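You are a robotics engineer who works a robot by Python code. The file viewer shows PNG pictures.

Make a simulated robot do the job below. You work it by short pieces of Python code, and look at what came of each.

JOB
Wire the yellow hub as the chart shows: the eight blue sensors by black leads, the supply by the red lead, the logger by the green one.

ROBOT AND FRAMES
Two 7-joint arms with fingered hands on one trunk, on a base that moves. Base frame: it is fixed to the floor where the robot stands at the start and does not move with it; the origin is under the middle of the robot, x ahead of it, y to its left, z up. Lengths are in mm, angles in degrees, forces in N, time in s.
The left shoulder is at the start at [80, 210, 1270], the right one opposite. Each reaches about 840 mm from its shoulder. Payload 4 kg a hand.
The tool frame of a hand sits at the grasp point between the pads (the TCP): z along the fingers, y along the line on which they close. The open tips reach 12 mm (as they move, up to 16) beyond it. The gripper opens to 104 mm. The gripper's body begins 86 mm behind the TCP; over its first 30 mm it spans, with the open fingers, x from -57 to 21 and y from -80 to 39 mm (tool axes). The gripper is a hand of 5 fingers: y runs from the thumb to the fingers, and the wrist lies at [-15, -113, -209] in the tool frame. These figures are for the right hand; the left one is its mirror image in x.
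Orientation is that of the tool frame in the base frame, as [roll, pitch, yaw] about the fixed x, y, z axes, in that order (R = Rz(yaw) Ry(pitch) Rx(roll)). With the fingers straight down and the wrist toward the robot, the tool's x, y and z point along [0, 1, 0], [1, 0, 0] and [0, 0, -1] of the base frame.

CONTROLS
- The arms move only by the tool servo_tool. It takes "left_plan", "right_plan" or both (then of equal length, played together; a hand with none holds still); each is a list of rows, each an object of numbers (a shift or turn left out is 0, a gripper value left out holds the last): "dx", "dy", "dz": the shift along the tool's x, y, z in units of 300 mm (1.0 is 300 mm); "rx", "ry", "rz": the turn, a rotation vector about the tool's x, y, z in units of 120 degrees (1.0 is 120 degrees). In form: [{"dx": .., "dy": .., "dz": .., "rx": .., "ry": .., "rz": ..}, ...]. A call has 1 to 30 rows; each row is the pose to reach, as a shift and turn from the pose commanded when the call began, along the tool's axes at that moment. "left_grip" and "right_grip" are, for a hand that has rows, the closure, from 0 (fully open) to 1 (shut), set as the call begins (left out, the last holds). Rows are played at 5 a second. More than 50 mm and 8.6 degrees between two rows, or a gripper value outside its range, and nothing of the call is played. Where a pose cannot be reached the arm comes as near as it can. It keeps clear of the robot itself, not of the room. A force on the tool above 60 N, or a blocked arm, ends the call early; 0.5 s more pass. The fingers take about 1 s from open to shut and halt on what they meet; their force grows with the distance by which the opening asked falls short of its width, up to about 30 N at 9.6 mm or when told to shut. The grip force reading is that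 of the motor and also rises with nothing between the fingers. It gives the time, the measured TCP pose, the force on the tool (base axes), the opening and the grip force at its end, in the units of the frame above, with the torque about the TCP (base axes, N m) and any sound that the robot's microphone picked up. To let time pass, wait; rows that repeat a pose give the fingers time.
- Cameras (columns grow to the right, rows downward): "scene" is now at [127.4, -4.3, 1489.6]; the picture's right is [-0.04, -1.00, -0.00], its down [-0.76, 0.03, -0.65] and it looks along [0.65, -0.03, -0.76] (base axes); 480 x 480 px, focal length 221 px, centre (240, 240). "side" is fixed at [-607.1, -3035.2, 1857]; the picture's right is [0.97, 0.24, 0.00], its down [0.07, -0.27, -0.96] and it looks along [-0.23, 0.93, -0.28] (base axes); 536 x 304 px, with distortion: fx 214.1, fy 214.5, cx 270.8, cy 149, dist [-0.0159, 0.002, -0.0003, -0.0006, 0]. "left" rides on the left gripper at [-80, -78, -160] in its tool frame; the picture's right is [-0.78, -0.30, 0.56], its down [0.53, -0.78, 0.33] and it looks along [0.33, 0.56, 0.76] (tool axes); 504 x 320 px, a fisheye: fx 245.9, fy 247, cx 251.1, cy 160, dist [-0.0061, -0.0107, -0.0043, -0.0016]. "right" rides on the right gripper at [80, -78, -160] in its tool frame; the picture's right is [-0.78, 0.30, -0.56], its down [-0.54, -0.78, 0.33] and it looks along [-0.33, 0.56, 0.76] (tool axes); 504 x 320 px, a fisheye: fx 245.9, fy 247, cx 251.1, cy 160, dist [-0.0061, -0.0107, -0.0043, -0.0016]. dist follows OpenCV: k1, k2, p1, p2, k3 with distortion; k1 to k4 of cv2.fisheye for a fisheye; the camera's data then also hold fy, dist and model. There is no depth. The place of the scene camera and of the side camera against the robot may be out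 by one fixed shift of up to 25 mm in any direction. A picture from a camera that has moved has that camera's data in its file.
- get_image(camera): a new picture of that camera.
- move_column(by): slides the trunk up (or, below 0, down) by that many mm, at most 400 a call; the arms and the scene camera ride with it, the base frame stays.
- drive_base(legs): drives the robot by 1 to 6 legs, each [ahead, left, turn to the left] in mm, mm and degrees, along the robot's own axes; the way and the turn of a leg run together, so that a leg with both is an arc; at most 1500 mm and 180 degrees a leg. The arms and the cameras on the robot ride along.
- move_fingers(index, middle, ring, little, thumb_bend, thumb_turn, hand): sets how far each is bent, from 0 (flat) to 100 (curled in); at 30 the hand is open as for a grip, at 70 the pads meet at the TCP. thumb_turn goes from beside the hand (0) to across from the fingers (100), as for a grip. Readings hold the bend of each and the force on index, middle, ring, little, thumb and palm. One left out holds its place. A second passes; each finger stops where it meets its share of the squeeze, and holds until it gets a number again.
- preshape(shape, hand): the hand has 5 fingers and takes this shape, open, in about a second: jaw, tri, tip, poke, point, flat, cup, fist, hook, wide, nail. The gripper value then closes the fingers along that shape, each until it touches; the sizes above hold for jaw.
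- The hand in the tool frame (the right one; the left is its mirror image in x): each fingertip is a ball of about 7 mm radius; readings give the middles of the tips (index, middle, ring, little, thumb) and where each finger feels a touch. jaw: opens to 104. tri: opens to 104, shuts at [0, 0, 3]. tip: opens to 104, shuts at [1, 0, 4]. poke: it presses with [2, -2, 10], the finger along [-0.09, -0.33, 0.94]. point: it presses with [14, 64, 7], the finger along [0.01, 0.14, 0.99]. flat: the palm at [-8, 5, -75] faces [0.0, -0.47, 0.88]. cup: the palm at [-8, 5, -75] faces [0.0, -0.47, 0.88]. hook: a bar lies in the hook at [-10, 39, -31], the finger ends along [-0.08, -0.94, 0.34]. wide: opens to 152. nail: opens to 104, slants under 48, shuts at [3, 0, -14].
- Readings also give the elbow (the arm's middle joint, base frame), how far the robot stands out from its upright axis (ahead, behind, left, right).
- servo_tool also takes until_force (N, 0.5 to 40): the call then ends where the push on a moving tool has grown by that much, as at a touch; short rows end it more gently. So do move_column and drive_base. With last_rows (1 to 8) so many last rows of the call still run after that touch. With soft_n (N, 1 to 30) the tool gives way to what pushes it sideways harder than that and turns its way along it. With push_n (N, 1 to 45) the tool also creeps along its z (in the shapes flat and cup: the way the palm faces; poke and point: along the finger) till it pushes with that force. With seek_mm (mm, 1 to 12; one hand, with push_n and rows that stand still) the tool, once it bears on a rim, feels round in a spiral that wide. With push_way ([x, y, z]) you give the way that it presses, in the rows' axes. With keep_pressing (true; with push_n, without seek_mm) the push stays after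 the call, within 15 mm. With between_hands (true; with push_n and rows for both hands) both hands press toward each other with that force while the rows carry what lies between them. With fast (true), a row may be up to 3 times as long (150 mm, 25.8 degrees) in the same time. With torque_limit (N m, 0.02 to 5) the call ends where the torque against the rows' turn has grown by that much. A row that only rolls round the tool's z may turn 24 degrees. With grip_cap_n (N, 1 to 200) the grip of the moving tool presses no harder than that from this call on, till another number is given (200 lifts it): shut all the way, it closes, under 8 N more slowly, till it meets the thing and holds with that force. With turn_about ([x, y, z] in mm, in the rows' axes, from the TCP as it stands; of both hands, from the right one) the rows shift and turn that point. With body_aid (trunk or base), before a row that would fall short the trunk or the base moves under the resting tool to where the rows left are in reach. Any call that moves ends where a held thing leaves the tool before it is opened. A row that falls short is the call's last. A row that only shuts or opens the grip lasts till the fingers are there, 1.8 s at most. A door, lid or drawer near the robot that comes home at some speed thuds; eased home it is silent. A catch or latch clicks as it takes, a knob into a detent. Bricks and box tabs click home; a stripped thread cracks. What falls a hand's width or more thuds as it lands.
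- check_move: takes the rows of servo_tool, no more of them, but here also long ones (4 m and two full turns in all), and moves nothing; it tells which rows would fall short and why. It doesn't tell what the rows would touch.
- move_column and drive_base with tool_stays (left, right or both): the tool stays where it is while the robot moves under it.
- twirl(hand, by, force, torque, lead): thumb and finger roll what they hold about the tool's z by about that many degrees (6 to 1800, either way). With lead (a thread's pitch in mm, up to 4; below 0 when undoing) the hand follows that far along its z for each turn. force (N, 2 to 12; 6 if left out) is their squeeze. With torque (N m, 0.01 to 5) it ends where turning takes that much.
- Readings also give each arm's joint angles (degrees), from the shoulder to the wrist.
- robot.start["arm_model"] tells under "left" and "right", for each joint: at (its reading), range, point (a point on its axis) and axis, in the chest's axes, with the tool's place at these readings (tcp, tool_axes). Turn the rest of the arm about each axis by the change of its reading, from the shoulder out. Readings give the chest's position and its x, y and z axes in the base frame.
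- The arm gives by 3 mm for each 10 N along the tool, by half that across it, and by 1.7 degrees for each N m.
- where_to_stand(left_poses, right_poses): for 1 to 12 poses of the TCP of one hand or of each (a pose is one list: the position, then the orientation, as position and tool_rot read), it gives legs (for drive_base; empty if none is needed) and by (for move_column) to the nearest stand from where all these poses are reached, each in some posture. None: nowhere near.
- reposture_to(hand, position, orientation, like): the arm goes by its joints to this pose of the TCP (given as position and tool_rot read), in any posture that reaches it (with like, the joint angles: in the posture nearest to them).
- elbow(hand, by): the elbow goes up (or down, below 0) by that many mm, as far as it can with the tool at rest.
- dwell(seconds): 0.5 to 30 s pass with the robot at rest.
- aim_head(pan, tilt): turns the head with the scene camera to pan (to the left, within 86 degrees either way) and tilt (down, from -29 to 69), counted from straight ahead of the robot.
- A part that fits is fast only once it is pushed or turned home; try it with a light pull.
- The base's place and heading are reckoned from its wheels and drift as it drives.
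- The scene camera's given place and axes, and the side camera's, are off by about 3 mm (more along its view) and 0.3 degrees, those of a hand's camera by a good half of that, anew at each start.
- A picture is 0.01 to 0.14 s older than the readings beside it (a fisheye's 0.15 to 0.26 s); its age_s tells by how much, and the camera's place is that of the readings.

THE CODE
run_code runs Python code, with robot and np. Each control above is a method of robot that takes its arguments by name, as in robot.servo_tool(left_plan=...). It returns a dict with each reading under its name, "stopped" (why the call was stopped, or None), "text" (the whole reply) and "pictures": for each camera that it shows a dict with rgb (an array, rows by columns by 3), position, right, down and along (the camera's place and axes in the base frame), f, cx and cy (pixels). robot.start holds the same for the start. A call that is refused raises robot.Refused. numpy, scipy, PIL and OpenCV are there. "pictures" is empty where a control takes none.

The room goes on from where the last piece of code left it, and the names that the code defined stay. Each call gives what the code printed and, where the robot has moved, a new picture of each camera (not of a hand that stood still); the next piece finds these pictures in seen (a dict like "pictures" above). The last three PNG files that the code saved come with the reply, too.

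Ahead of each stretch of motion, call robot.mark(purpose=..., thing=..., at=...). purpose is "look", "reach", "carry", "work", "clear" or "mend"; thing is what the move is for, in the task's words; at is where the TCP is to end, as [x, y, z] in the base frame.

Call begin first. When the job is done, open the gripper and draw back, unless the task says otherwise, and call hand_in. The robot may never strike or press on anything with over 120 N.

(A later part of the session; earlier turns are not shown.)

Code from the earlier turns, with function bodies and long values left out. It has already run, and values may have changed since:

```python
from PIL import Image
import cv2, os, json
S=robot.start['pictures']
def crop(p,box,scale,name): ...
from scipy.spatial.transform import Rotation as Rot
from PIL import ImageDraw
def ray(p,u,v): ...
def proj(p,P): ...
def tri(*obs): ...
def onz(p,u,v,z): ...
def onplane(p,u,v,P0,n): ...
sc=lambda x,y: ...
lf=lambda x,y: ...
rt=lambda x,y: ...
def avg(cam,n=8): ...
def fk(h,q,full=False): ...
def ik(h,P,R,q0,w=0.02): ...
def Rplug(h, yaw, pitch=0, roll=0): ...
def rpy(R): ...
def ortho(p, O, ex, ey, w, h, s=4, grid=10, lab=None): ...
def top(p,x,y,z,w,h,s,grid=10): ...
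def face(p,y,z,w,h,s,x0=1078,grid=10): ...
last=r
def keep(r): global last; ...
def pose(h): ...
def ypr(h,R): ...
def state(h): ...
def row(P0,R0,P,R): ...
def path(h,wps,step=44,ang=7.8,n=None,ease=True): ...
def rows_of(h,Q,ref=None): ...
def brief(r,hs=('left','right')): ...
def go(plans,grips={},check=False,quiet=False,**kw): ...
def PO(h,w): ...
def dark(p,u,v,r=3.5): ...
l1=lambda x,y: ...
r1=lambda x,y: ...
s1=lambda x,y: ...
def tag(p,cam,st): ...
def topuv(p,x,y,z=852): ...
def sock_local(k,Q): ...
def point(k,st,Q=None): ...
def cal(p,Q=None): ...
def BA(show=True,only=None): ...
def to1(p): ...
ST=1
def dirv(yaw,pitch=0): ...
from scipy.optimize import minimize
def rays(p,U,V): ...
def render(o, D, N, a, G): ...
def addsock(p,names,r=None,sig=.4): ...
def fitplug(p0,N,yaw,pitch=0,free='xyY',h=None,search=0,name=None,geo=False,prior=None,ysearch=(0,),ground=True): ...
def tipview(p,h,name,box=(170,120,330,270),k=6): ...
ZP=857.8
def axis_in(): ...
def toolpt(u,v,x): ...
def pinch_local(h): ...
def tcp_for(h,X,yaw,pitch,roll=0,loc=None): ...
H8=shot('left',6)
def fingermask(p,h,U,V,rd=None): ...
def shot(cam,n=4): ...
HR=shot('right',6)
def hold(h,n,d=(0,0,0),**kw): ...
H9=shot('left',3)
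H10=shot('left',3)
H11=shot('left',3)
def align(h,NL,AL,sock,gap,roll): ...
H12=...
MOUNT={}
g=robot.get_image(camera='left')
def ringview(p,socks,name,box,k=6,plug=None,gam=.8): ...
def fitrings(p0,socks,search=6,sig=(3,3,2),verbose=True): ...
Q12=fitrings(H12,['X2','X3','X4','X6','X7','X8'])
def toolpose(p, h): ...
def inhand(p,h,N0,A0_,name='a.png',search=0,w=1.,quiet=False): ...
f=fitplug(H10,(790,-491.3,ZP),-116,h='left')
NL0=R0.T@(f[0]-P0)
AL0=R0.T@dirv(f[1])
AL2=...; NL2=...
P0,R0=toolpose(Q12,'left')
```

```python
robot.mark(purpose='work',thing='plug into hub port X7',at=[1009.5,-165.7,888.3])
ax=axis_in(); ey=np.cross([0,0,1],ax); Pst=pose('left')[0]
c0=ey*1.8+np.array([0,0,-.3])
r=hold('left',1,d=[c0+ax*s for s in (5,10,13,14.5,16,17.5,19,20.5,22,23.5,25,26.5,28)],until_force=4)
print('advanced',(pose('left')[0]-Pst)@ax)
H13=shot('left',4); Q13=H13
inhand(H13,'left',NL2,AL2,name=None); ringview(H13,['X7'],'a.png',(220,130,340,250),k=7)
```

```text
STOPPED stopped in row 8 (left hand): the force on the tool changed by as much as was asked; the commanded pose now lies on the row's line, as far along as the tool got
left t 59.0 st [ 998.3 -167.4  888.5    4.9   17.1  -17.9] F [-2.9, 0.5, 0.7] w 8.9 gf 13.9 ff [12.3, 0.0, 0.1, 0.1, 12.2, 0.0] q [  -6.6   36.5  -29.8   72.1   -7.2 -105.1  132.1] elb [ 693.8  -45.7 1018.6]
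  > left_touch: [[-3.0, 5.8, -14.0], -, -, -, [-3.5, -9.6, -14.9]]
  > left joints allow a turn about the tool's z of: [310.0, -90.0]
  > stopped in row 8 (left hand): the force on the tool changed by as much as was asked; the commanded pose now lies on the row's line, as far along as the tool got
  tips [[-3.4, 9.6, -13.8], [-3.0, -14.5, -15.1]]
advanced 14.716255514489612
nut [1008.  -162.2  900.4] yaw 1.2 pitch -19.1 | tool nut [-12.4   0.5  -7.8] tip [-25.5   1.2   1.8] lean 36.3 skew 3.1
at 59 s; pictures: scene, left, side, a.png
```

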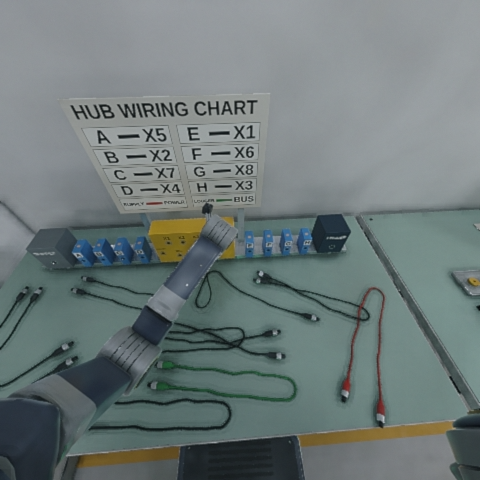

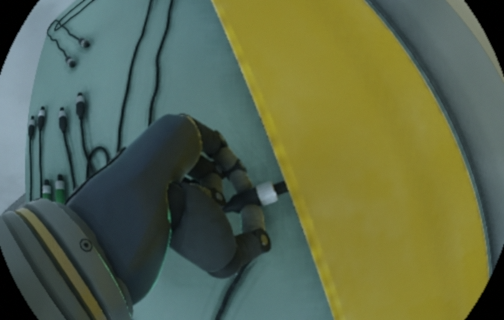

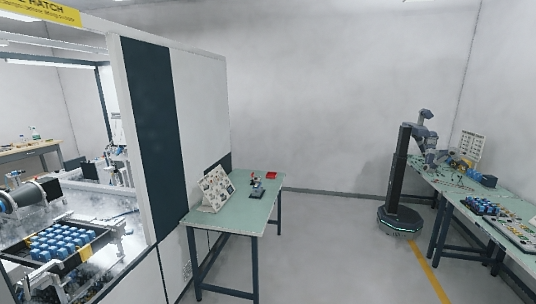

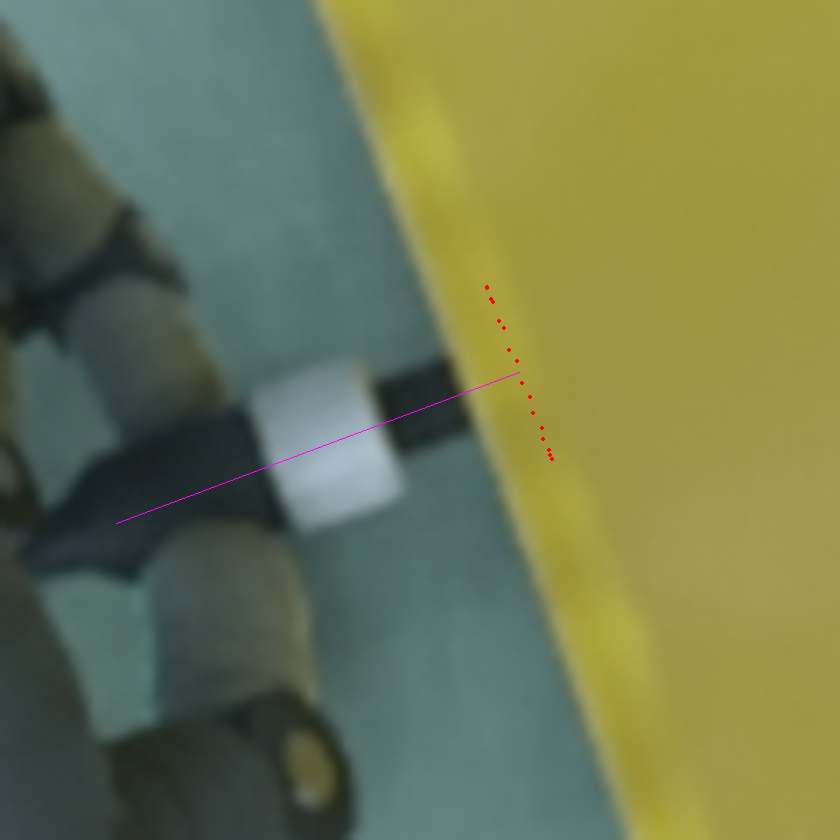

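```python
Pc=pose('left')[0]
r=hold('left',3,push_n=14,seek_mm=4,way=ax,grip_cap_n=30)
d=pose('left')[0]-Pc; print('moved along',d@ax,'left',d@ey,'up',d[2])
H14=shot('left',4); ringview(H14,['X7'],'a.png',(210,130,330,260),k=7)
```

```text
STOPPED stopped in row 3 (left hand): it sank and bears again, or is held from two sides; the commanded pose is now the measured one
left t 71.1 st [1011.3 -168.3  889.5    5.7   24.6  -18.7] F [-5.0, 0.8, 1.1] w 8.1 gf 30.3 ff [27.2, 0.1, 0.0, 0.0, 27.4, 0.0] q [  -7.5   34.5  -29.8   73.   -11.9 -100.5  137.9] elb [ 687.3  -47.8 1014.8]
  > left_mean force: [-6.56, -0.51, 0.39]
  > left_touch: [[-2.3, 7.2, -14.1], -, -, -, [-4.6, -7.7, -14.7]]
  > right_mean force: [-0.18, 0.09, -0.01]
  > left joints allow a turn about the tool's z of: [100.0, -110.0]
  > the left tool went since the first touch: [7.8, -1.6, 0.3]
  > heard: snap
  > stopped in row 3 (left hand): it sank and bears again, or is held from two sides; the commanded pose is now the measured one
  tips [[-3.7, 10.4, -14.2], [-4.0, -12.9, -15.7]]
moved along 12.970915137585338 left -1.2511436742275066 up 1.0
at 71 s; pictures: scene, left, side, a.png
```

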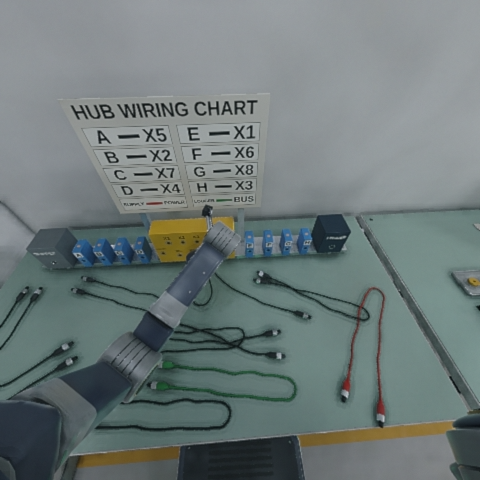

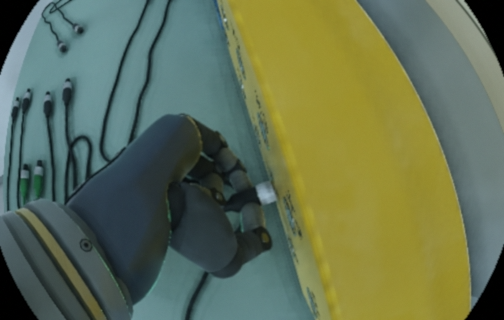

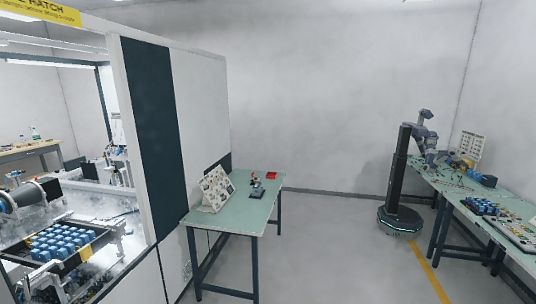

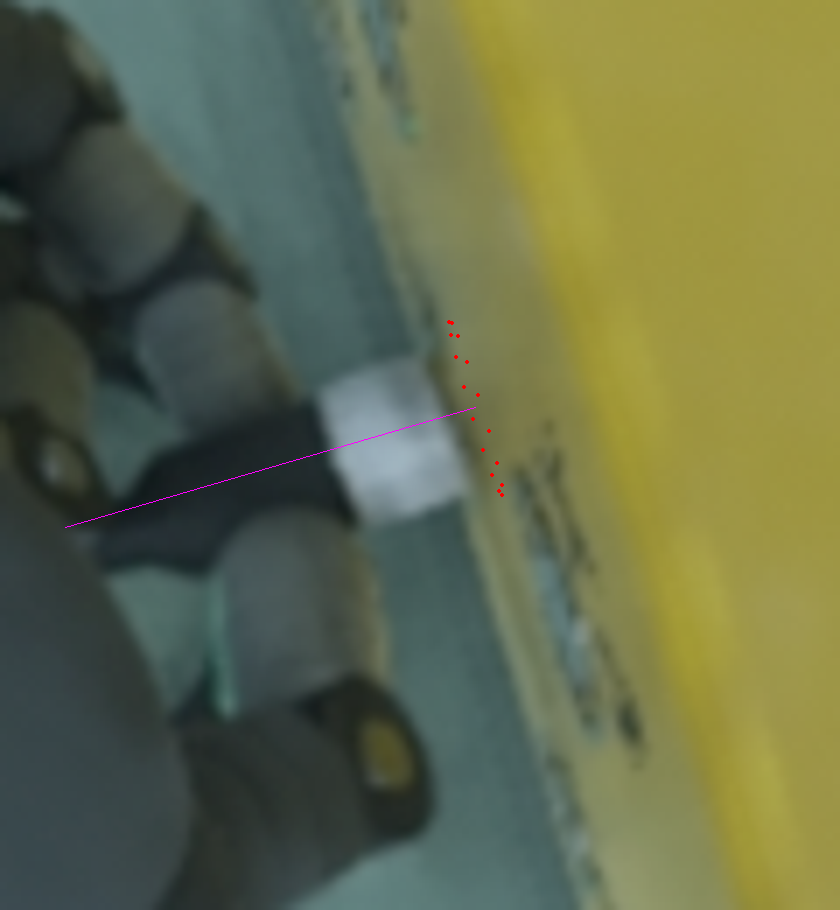

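```python
Pc=pose('left')[0]
r=hold('left',4,d=[-ax*1.2,-ax*2.4])
d=pose('left')[0]-Pc; print('moved along',d@ax)
```

```text
left t 71.9 st [1010.8 -168.4  889.4    5.5   24.6  -18.7] F [-1.4, 0.5, 0.5] w 8.0 gf 29.8 ff [26.7, 0.0, 0.0, 0.1, 27.3, 0.1] q [  -7.5   34.3  -29.9   73.3  -12.  -100.5  137.9] elb [ 687.5  -47.9 1011.9]
  > left_mean force: [-1.04, -0.24, 1.21]
  > left_touch: [[-4.1, 5.4, -14.4], -, -, -, [-5.1, -7.7, -15.7]]
  > right_mean force: [0.0, 0.25, 0.15]
  > left joints allow a turn about the tool's z of: [100.0, -120.0]
  tips [[-3.7, 10.4, -14.2], [-4.0, -12.9, -15.7]]
moved along -0.5025208613263066
at 72 s; pictures: scene, side
```

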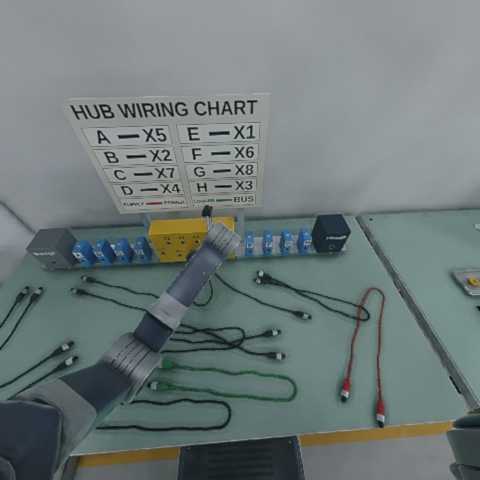

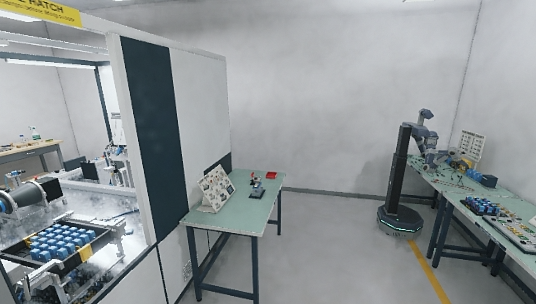

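```python
r=hold('left',4,d=[-ax*1.5,-ax*2.6])
d=pose('left')[0]-Pc; print('moved along',d@ax)
S3=shot('scene',4); top(cal(S3),850,-330,ZP,800,560,1.7,40).save('a.png')
```

```text
left t 72.8 st [1010.1 -170.2  888.8    5.5   24.6  -18.7] F [3.6, -0.4, 1.7] w 7.5 gf 30.0 ff [26.3, 0.0, 0.0, 0.0, 28.0, 0.1] q [  -7.4   34.   -29.9   73.8  -12.1 -100.7  137.9] elb [ 686.5  -50.4 1014.1]
  > left_mean force: [3.58, -0.61, 1.74]
  > left_touch: [[-4.2, 5.6, -14.4], -, -, -, [-5.1, -8.9, -15.2]]
  > right_mean force: [0.09, -0.05, 0.2]
  > left joints allow a turn about the tool's z of: [100.0, -120.0]
  tips [[-3.7, 10.4, -14.2], [-4.8, -12.5, -16.0]]
moved along -1.250930423312135
at 73 s; pictures: scene, side, a.png
```

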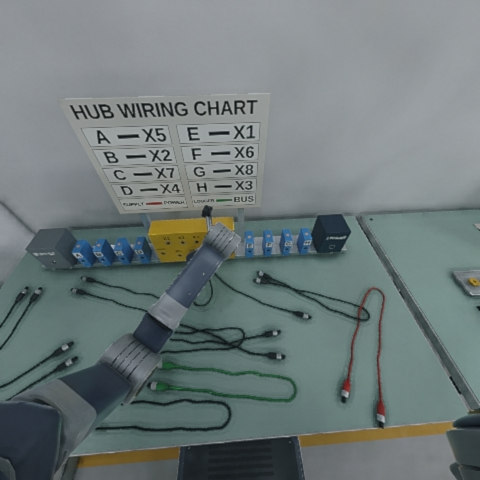

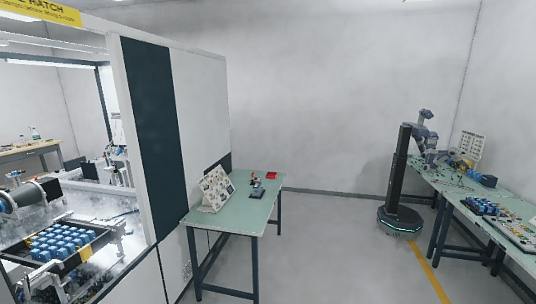

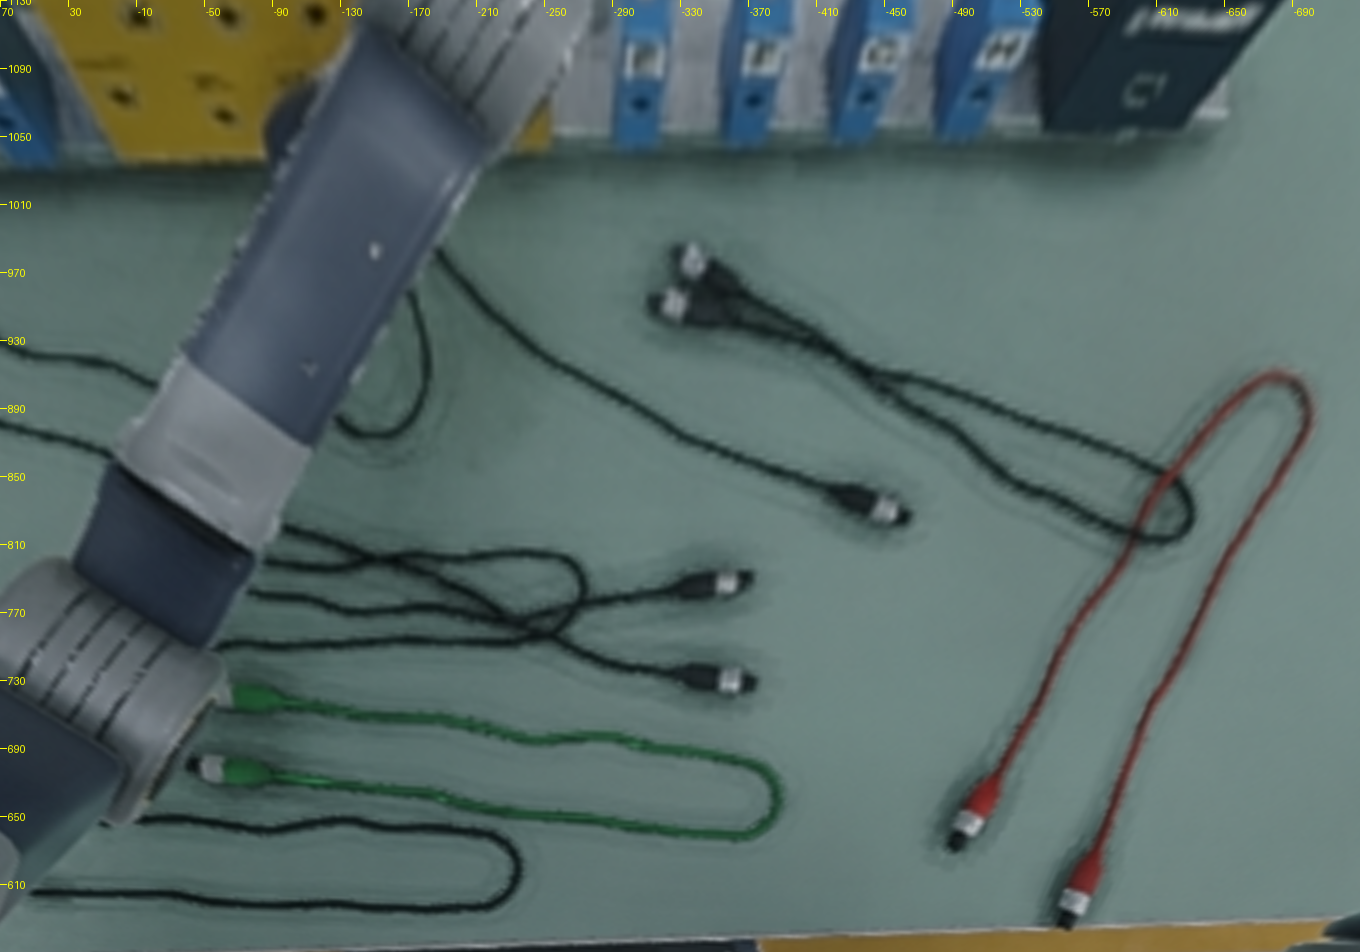

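```python
def go(plans,grips={},check=False,quiet=False,pre=None,**kw):
    pk={k:kw.pop(k) for k in ('step','ang','ease') if k in kw}
    N=max(len(path(h,w,**pk)) for h,w in plans.items())
    Q={h:path(h,w,n=N,**pk) for h,w in plans.items()}
    if pre is not None:
        Q={h:np.vstack([[state(h)+np.r_[d,0,0,0]*(h==pre[0]) for d in pre[1]],Q[h]]) for h in Q}; N+=len(pre[1])
    if check:
        a={h+'_plan':rows_of(h,Q[h][np.unique(np.linspace(0,N-1,min(N,30)).round().astype(int))]) for h in Q}
        t=robot.check_move(**a)['text']; ok='every row is in reach' in t
        if not ok: print(N,'rows:',t)
        return ok
    ref={h:pose(h) for h in Q}
    for i in range(0,N,30):
        a={h+'_plan':rows_of(h,Q[h][i:i+30],ref[h]) for h in Q}
        if i==0: a.update({h+'_grip':g for h,g in grips.items()})
        r=keep(robot.servo_tool(**a,**kw))
        if r['stopped']: break
        ref={h:(Q[h][min(i+29,N-1)][:3],Rplug(h,*Q[h][min(i+29,N-1)][3:])) for h in Q}
    if not quiet: brief(r,list(Q))
    return r
def brief(r,hs=('left','right')):
    for h in hs:
        print(h[0].upper(),'t',r['time_s'],state(h),'F',r[h+'_ft_force'],'w',r[h+'_width'],'ff',r[h+'_finger forces'],'q',np.round(r[h+'_joint angles']).astype(int),'elb',np.round(r[h+'_elbow']).astype(int))
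    known=set(robot.start.keys())
    for l in r['text'].split('\n'):
        if l.split(':')[0] not in known and l.strip() and 'joints allow' not in l and not(len(hs)==1 and l.startswith(('left','right')) and not l.startswith(hs[0])): print('  >',l)
def hold(h,n,d=(0,0,0),**kw):
    P0,R0=pose(h)
    if 'way' in kw: kw['push_way']=list(map(float,R0.T@np.array(kw.pop('way'),float)))
    if 'grip' in kw: kw[h+'_grip']=kw.pop('grip')
    D=np.atleast_2d(np.array(d,float)); D=np.vstack([D]+[D[-1:]]*(n-len(D)))
    r=keep(robot.servo_tool(**{h+'_plan':[row(P0,R0,P0+x,R0) for x in D]},**kw)); brief(r,[h]); return r
PITCH=21; OPEN=0.78
def LOC(h,off=0): return np.array([2.5 if h=='right' else -2.5,-0.5+off,-14.3])
def fl(v): return [round(float(x),1) for x in v[:3]]
def away(h,up=35):
    # straight back along the fingers, off a plug that is home
    s=state(h); R=pose(h)[1]; s[:3]+=-R[:,2]*up-axis_in()*6; return s
CUR={}
def look(h,n,yw,search=6,ys=(-8,0,8),wide=(170,120)):
    p=shot(h,4); f=fitplug(p,np.r_[n[:2],ZP],yw,h=h,name='a.png',search=search,ysearch=ys); print('plug',f)
    im=top(cal(p),f[0][0],f[0][1],ZP,*wide,4,20); a=Image.open('a.png'); W=Image.new('RGB',(im.width+a.width,max(im.height,a.height))); W.paste(im,(0,0)); W.paste(a,(im.width,0)); W.save('a.png')
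    CUR.update(h=h,n=f[0],yw=f[1],pic=p)
def reach(h,n,yw,thing,via=[],release=None,other={},grips={},**kw):
    n=np.r_[n[:2],ZP]; hov=tcp_for(h,n-20*dirv(yw)+(0,0,45),yw,PITCH,loc=LOC(h))
    plans={h:list(via)+[hov],**other}; g={h:OPEN,**grips}; pre=None
    if release:
        plans[release]=[away(release)]+plans.get(release,[]); g[release]=OPEN; pre=(release,[axis_in()*1.5]*2)
    if not go(plans,check=True): return False
    robot.mark(purpose='reach',thing=thing,at=fl(tcp_for(h,n-13*dirv(yw),yw,PITCH,loc=LOC(h))))
    r=go(plans,g,pre=pre,**kw)
    if not r['stopped']: look(h,n,yw)
def letgo(h,thing,up=35):
    a=away(h,up); robot.mark(purpose='clear',thing=thing,at=fl(a))
    return go({h:[a]},{h:OPEN},pre=(h,[axis_in()*1.5]*2),step=20)
S3c=fitplug(S3,(831,-451,ZP),-112); print(S3c)
reach('left',S3c[0],S3c[1],'other plug of the black lead (for sensor C)',via=[(905,-290,960,-50,21,-8)],release='left')
```

```text
(array([ 830.2, -449.4,  857.8]), -110.83923600339389, 0.0)
L t 77.2 [ 835.2 -432.   888.6 -110.5   21.2   -0. ] F [-0.3, 0.4, 0.1] w 24.2 ff [0.1, 0.0, 0.1, 0.0, 0.0, 0.1] q [ -5  28 -62  89   8 -63  58] elb [665 -34 999]
plug (array([ 830.3, -453.1,  857.8]), -111.11066935658236, 0.0)
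at 77 s; pictures: scene, left, side, a.png
```

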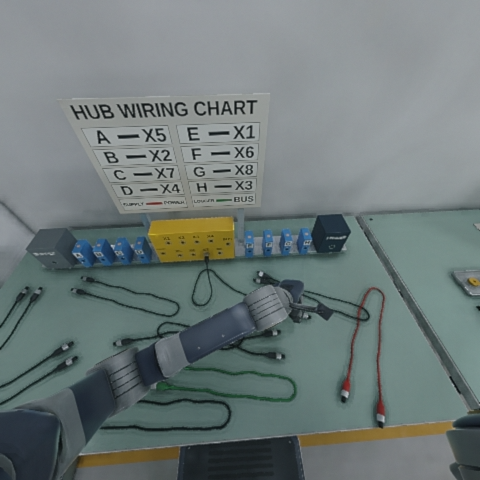

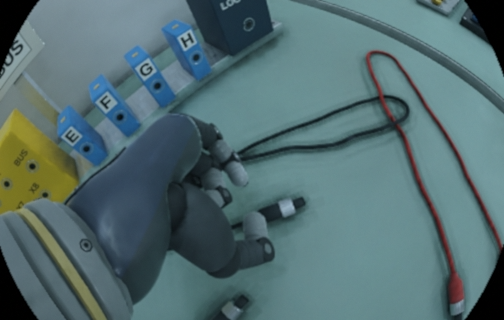

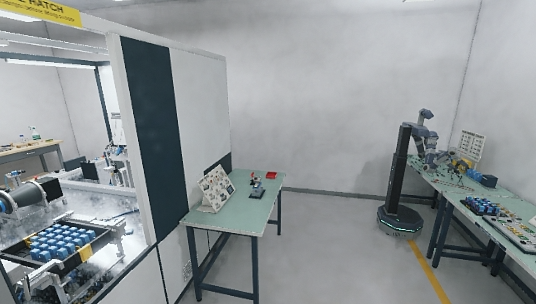

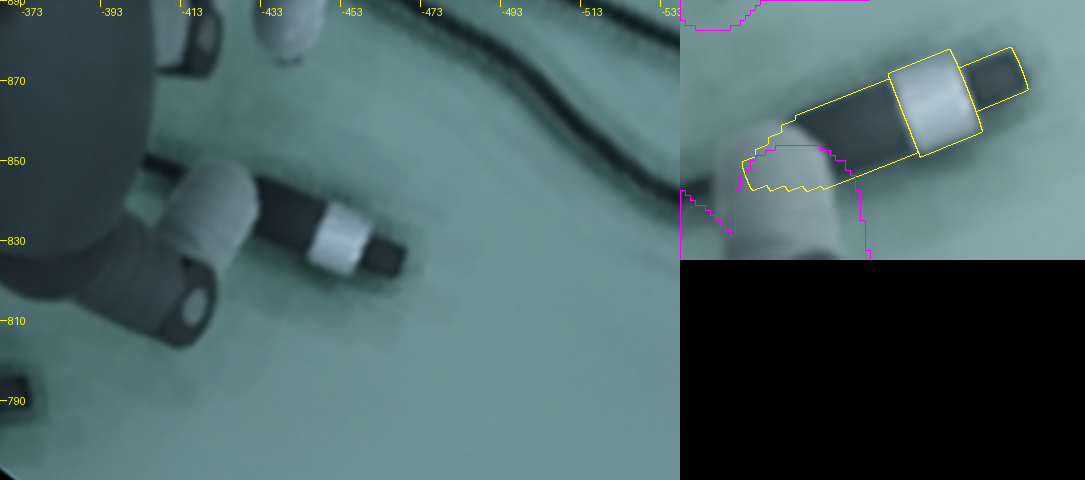

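```python
def grasp(off=0,back=13,dz=0,shut=True,pitch=None):
    h,n,yw,p=CUR['h'],CUR['n'],CUR['yw'],CUR['pic']; pitch=pitch or PITCH
    e=pose(h)[0]-toolpose(p,h)[0]; e[2]*=.5
    X=n-back*dirv(yw)+e; X[2]=857.2+e[2]+dz
    w=tcp_for(h,X,yw,pitch,loc=LOC(h,off)); w1=w+np.r_[0,0,18,0,0,0]
    r=go({h:[w1,w]},step=16)
    if r['stopped'] or r[h+'_ft_force'][2]>7 or not shut: print('not shut'); return False
    return pinch(h)
def pinch(h):
    r=hold(h,7,grip=1.0,grip_cap_n=5,push_n=3,way=(0,0,-1))
    p=shot(h,3); P,R=toolpose(p,h); s=1 if h=='right' else -1
    a=R@np.array([s*np.cos(np.radians(state(h)[4])),0,np.sin(np.radians(state(h)[4]))]); yw=np.degrees(np.arctan2(a[1],a[0]))
    N=P+R@LOC(h)+13*dirv(yw); N[2]=P[2]+ZP-(857.2+(P[2]-(P+R@LOC(h))[2]))
    f=fitplug(p,N,yw,h=h,name='b.png',search=3)
    CUR['NL'],CUR['AL']=R.T@(f[0]-P),R.T@dirv(f[1]); CUR['h']=h
    print('in hand: nut',CUR['NL'],'skew %.1f'%(f[1]-yw))
    ff=r[h+'_finger forces']; return min(ff[0],ff[4])>2.5 and r[h+'_width']>7
NEAR={'SUP':['SUP','A'],'LOG':['LOG','H']}
def carry(sock,roll,via,thing,gap=32,rings=None,other={},lift=22):
    h=CUR['h']; w=align(h,CUR['NL'],CUR['AL'],sock,gap,roll); CUR.update(sock=sock,roll=roll)
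    s=state(h); W=[s+np.r_[0,0,lift+25,0,0,0]]+list(via)+[w+np.r_[-30*axis_in()+(0,0,10),0,0,0],w]
    plans={h:W,**other}
    if not go(plans,check=True): return False
    robot.mark(purpose='carry',thing=thing,at=fl(w[:3]+(gap+10)*axis_in()))
    r=go(plans,{h:1.0},pre=(h,[(0,0,1),(0,0,5),(0,0,12)]),step=36,ang=7.5,grip_cap_n=30) if False else None
    hold(h,3,d=[(0,0,2),(0,0,8),(0,0,16)],grip=1.0,grip_cap_n=30) if False else None
    r=go2(plans,h)
    if not r['stopped']: sight(rings)
def go2(plans,h):
    # the first rows lift straight and slowly, then the path runs on
    pk=dict(step=36,ang=7.5); N=max(len(path(k,w,**pk)) for k,w in plans.items())
    Q={k:path(k,w,n=N,**pk) for k,w in plans.items()}
    z0=state(h)[2]; lead=[d for d in (2,7) if z0+d<Q[h][0][2]-3]
    Q={k:np.vstack([[state(k)+np.r_[0,0,d*(k==h),0,0,0] for d in lead],Q[k]]) for k in Q}; N+=len(lead)
    ref={k:pose(k) for k in Q}
    for i in range(0,N,30):
        a={k+'_plan':rows_of(k,Q[k][i:i+30],ref[k]) for k in Q}
        if i==0: a.update({h+'_grip':1.0,'grip_cap_n':30})
        r=keep(robot.servo_tool(**a))
        if r['stopped']: break
        ref={k:(Q[k][min(i+29,N-1)][:3],Rplug(k,*Q[k][min(i+29,N-1)][3:])) for k in Q}
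    brief(r,list(Q)); return r
def sight(rings=None,search=6):
    h,sock=CUR['h'],CUR['sock']; p=shot(h,6); q=fitrings(p,rings or [sock],search=search)
    NL,AL=inhand(q,h,CUR['NL'],CUR['AL'],name='b.png'); P,R=toolpose(q,h); ax=axis_in(); ey=np.cross([0,0,1],ax)
    e=P+R@(NL+16.2*AL)-point(sock,ST); CUR.update(err=np.array([e@ax,e@ey,e[2]]),pic=q,NL2=NL,AL2=AL)
    print('tip - socket (along,left,up)',CUR['err'])
    uv=proj(cal(q),np.array([point(sock,ST),P])).mean(0); b=(int(uv[0]-75),max(0,int(uv[1]-80)),int(uv[0]+75),int(uv[1]+80))
    ringview(q,[sock]+[s for s in (rings or []) if s!=sock],'a.png',b,k=5)
    a=Image.open('a.png');c=Image.open('b.png'); W=Image.new('RGB',(a.width+c.width,max(a.height,c.height))); W.paste(a,(0,0)); W.paste(c,(a.width,0)); W.save('a.png'); os.remove('b.png')
if grasp():
    carry('C',-12,[(860,-280,950,-65,21,-4),(905,-40,950,-10,21,-10)],'plug of the black lead to sensor C',rings=['C','B','D'])
```

```text
L t 78.5 [ 832.7 -442.7  843.4 -111.1   21.1    0. ] F [-0.5, 0.2, 4.2] w 24.2 ff [0.0, 1.0, 0.1, 0.1, 2.5, 0.1] q [ -7  26 -62  81   5 -55  60] elb [654 -36 997]
  > left_touch: [-, [6.4, 0.6, -23.7], -, -, [1.8, -22.4, -6.4]]
L t 80.9 [ 832.5 -443.4  843.3 -111.1   21.1    0. ] F [0.5, 0.2, 3.6] w 10.9 ff [5.8, 0.0, 0.0, 0.1, 5.5, 0.0] q [ -7  26 -62  81   5 -55  60] elb [654 -36 997]
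  > left_mean force: [-0.05, 0.4, 2.88]
  > left_touch: [[-2.7, 8.1, -12.9], -, -, -, [-2.2, -8.7, -13.7]]
in hand: nut [-13.5  -0.9 -10.7] skew -3.4
L t 86.2 [967.3 101.8 887.3   5.   20.3 -11.9] F [0.0, 0.1, 0.1] w 8.7 ff [26.1, 0.1, 0.0, 0.1, 26.2, 0.0] q [ 30  21 -26  89 -17 -91  96] elb [605  14 981]
  > left_touch: [[-4.0, 6.6, -13.5], -, -, -, [-3.2, -7.5, -15.0]]
camera shift [3.3 1.6 0.1] {'C': 0.41, 'B': 0.13, 'D': 0.5}
nut [980.8 106.5 902.1] yaw -0.6 pitch 2.3 | tool nut [-13.7  -0.6 -10.8] tip [-28.9  -2.2  -5.5] lean 19.1 skew -6.2
tip - socket (along,left,up) [-26.2   0.9   0.9]
at 86 s; pictures: scene, left, side, a.png
```

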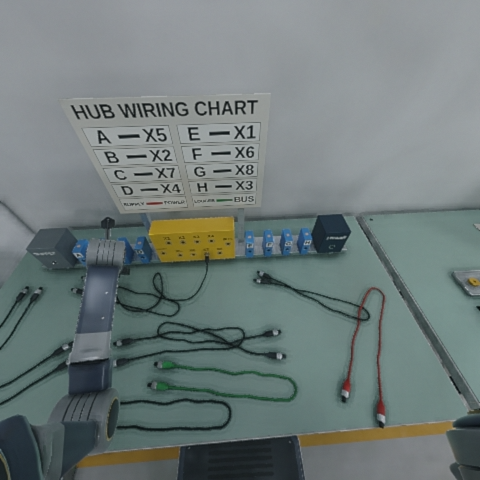

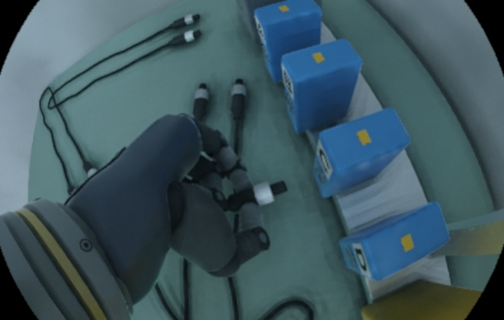

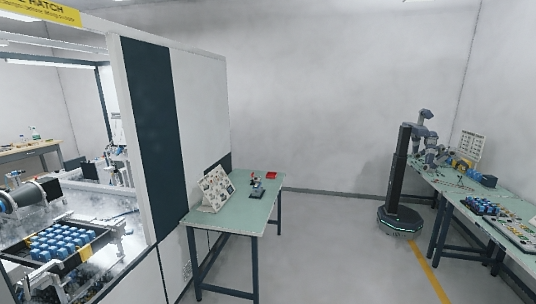

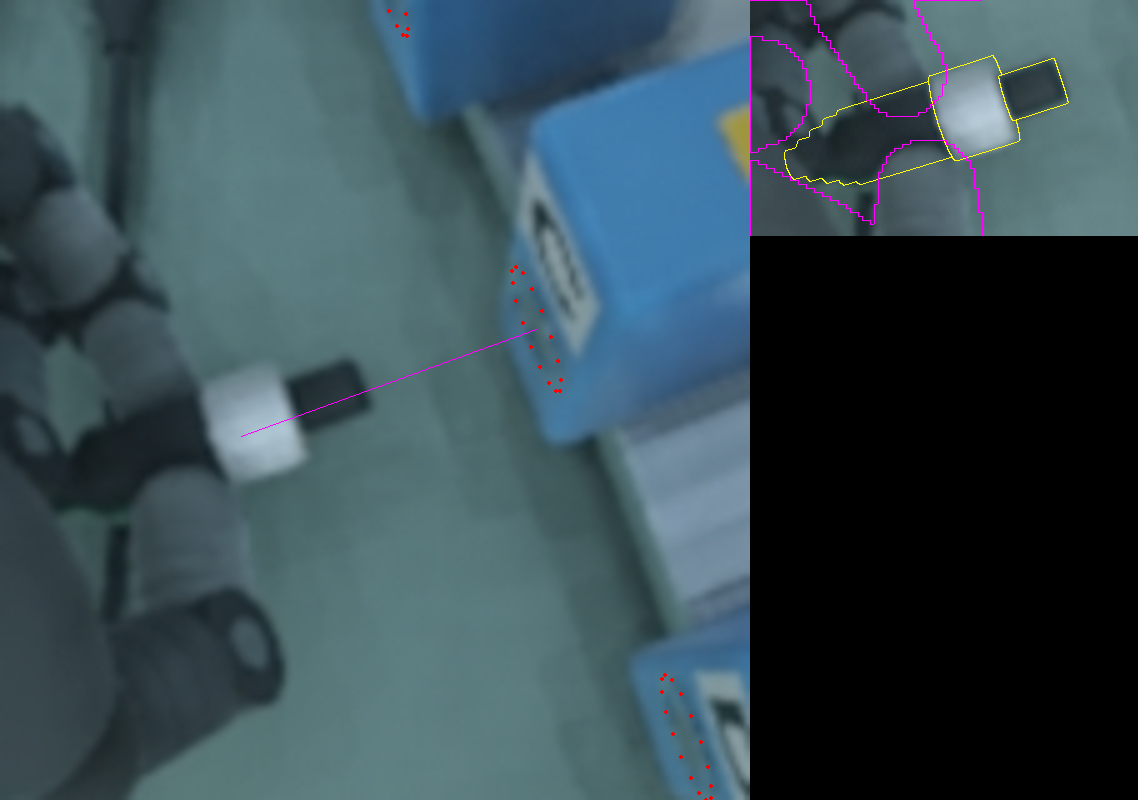

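```python
LOGI=[]
def pinchpt(h): P,R=pose(h); return P+R@LOC(h)
def pull(h,F=3.5):
    ax=axis_in(); f0=np.array(last[h+'_ft_force'])@ax; d=float(np.clip((F-f0)/1.85,1.5,7)); Pc=pinchpt(h)
    r=hold(h,4,d=[-ax*d*.5,-ax*d]); f=np.array(r[h+'_mean force'] if h+'_mean force' in r else r[h+'_ft_force'])@ax
    print('pull %.1f N, gave %.1f mm of %.1f'%(f,(Pc-pinchpt(h))@ax,d)); return f
def insert(thing,corr=None,push=14,seek=4,stand=2.5):
    h,sock,e=CUR['h'],CUR['sock'],CUR['err']; ax=axis_in(); ey=np.cross([0,0,1],ax)
    c=-e[1]*ey-np.array([0,0,e[2]]) if corr is None else corr[0]*ey+np.array([0,0,corr[1]]); L=-e[0]-stand
    robot.mark(purpose='work',thing=thing,at=fl(pose(h)[0]+c+ax*(L+stand+10)))
    P0=pinchpt(h)
    hold(h,1,d=[c+ax*L*f for f in ((.35,.75,1) if L>12 else (.6,1))])
    P1=pinchpt(h)
    r=hold(h,3,push_n=push,seek_mm=seek,way=ax)
    d=pinchpt(h)-P1; print('sank %.1f left %.1f up %.1f'%(d@ax-stand,d@ey,d[2])); snap='snap' in r['text'].split('heard:')[-1] if 'heard:' in r['text'] else False
    LOGI.append((h,sock,e.copy(),d@ax-stand,d@ey,d[2],snap))
    if snap: pull(h)
    p=shot(h,3); uv=proj(cal(p),toolpose(p,h)[0]); crop(p,(int(uv[0]-70),int(uv[1]-80),int(uv[0]+70),int(uv[1]+50)),4,'a.png')
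    return snap
insert('plug into sensor C')
```

```text
L t 87.3 [991.1 103.2 886.5   5.1  20.2 -11.8] F [0.2, 0.6, 0.9] w 8.7 ff [26.1, 0.0, 0.0, 0.0, 26.3, 0.1] q [ 28  25 -25  84 -16 -90  98] elb [629  21 992]
  > left_touch: [[-3.7, 7.6, -13.5], -, -, -, [-2.6, -8.4, -15.0]]
L t 104.3 [995.7 104.4 881.7   6.   28.1 -12.9] F [-2.9, -0.8, 0.1] w 9.2 ff [26.8, 0.1, 0.0, 0.1, 27.2, 0.0] q [ 27  20 -23  86 -19 -82 103] elb [605   6 981]
  > left_mean force: [-5.01, -0.24, -0.07]
  > left_touch: [[-3.7, 7.0, -15.1], -, -, -, [-4.8, -8.0, -15.5]]
  > the left tool went since the first touch: [1.2, 2.2, -4.3]
sank 0.2 left 1.0 up -5.3
at 104 s; pictures: scene, left, side, a.png
```

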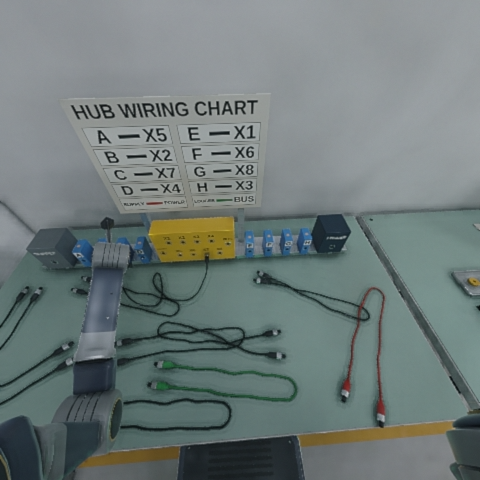

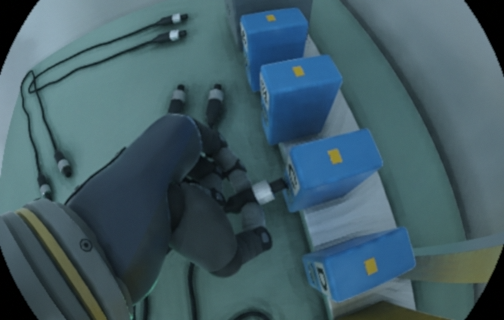

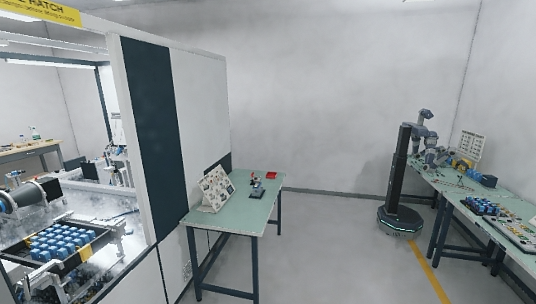

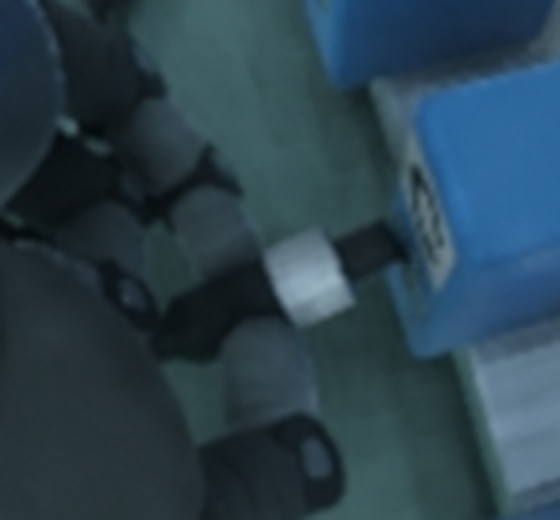

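```python
print(last['text'].split('\n')[-6:])
sight(['C','D','B'])
q=CUR['pic']; ringview(q,['C'],'c.png',(245,150,315,220),k=14,gam=.6)
```

```text
['trunk travel left (down, up): [-645.0, 195.0]', 'robot x, y, heading: [456.9, -247.4, 0.4]', 'stands out: [553.0, 270.0, 413.0, 574.0]', 'chest position: [453.2, -250.5, 1271.1]', 'chest axes: [[1.0, 0.0032, -0.0012], [-0.0032, 1.0, 0.0007], [0.0012, -0.0007, 1.0]]', 'head pan, tilt: [-2.4, 49.1]']
camera shift [ 3.9 -0.1  0.2] {'C': 0.18, 'D': 0.42, 'B': 0.23}
nut [1006.   108.7  897.7] yaw 8.2 pitch 6.5 | tool nut [-13.3   0.5 -10.7] tip [-28.4   0.7  -4.8] lean 21.3 skew 0.7
tip - socket (along,left,up) [-1.2  4.9 -2.3]
at 104 s; pictures: a.png, c.png
```

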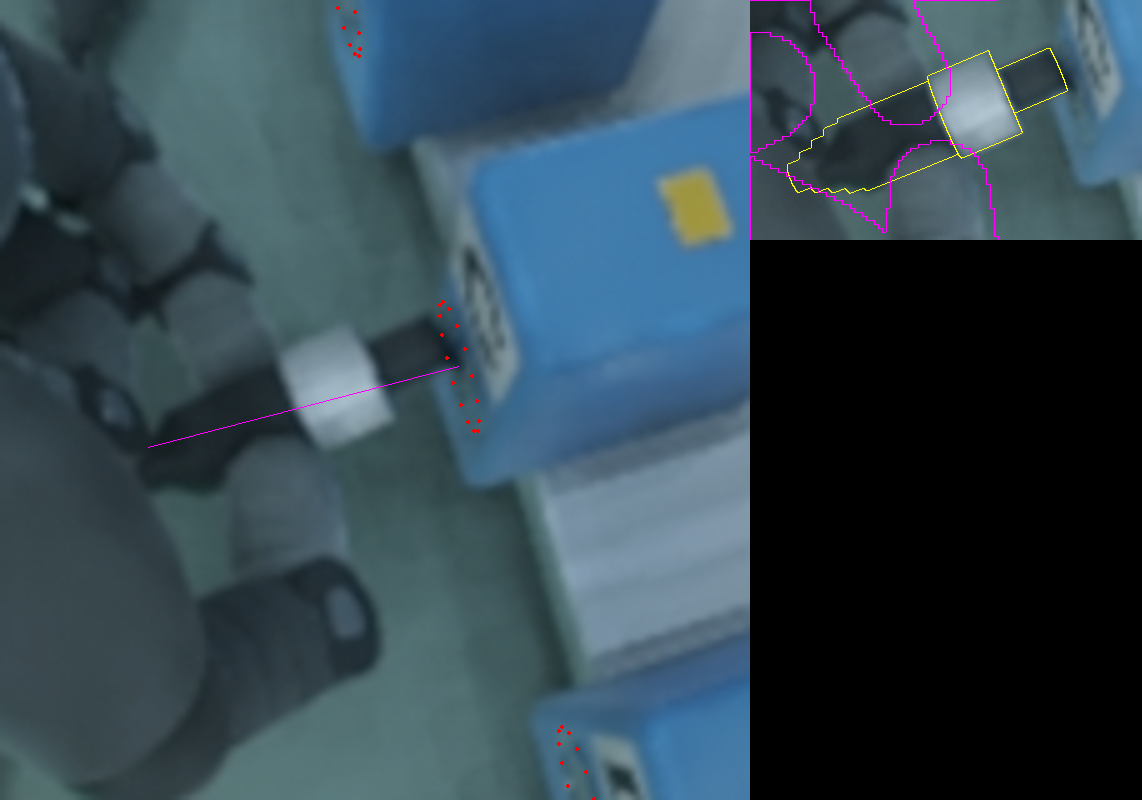

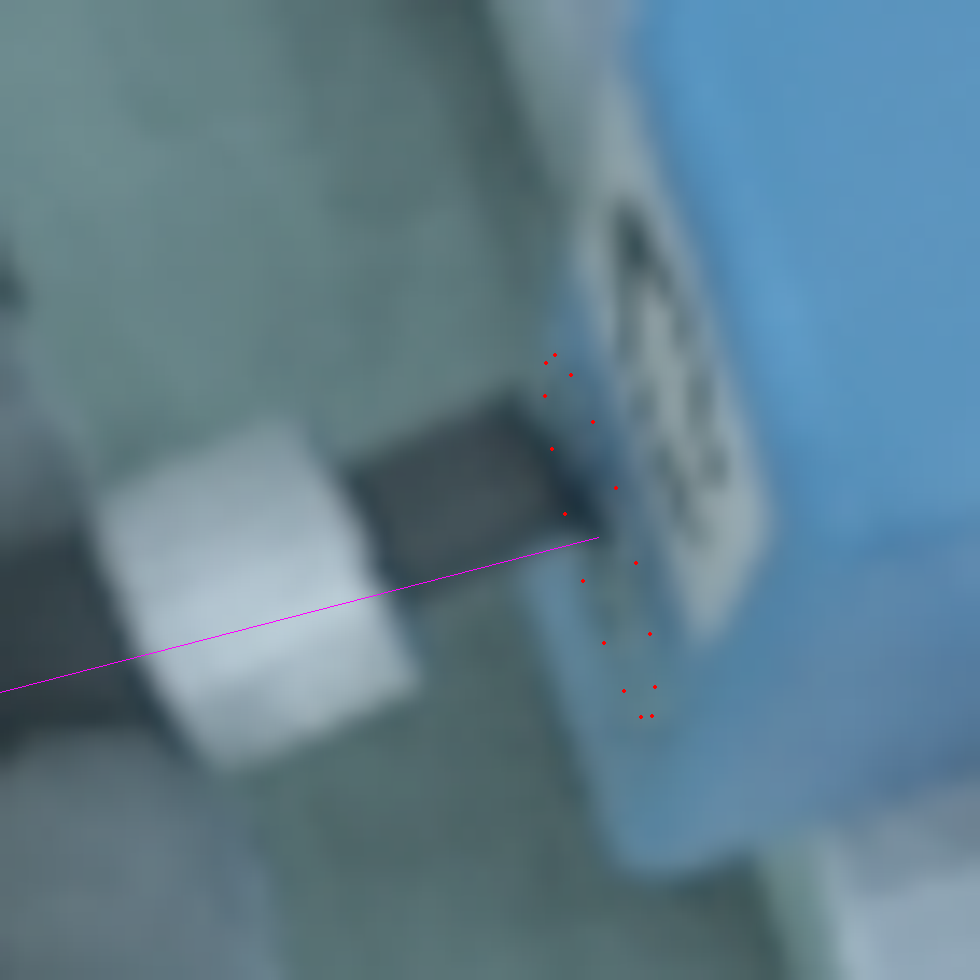

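```python
def realign(gap=8,rings=None,dz=0,mix=1.):
    h,sock=CUR['h'],CUR['sock']; q=CUR['pic']
    AL=mix*CUR['AL2']+(1-mix)*CUR['AL']; AL/=np.linalg.norm(AL); NL=CUR['NL2']+16.2*CUR['AL2']-16.2*AL
    w=align(h,NL,AL,sock,gap,CUR['roll']); w[:3]+=pose(h)[0]-toolpose(q,h)[0]+(0,0,dz)
    s=state(h); s[:3]-=axis_in()*max(0,gap*.6+CUR['err'][0])
    robot.mark(purpose='mend',thing='line up the plug with '+sock,at=fl(w))
    go({h:[s,w]},step=5,ang=4); sight(rings or [sock])
realign(10,['C','D','B'],mix=.6)
```

```text
L t 105.6 [985.1 102.3 887.2   2.5  21.2 -11.9] F [-0.2, 0.3, 0.1] w 9.1 ff [27.0, 0.0, 0.0, 0.0, 26.5, 0.0] q [ 27  23 -23  86 -16 -89  95] elb [616  17 986]
  > left_touch: [[-3.9, 6.7, -13.3], -, -, -, [-4.7, -7.1, -15.2]]
camera shift [ 3.9  1.6 -0.5] {'C': 0.24, 'D': 0.26, 'B': 0.07}
nut [998.5 107.3 902. ] yaw 3.0 pitch 0.1 | tool nut [-13.9   0.6 -10.4] tip [-29.    0.7  -4.6] lean 21.0 skew 0.5
tip - socket (along,left,up) [-8.5  2.2  0.1]
at 106 s; pictures: scene, left, side, a.png
```

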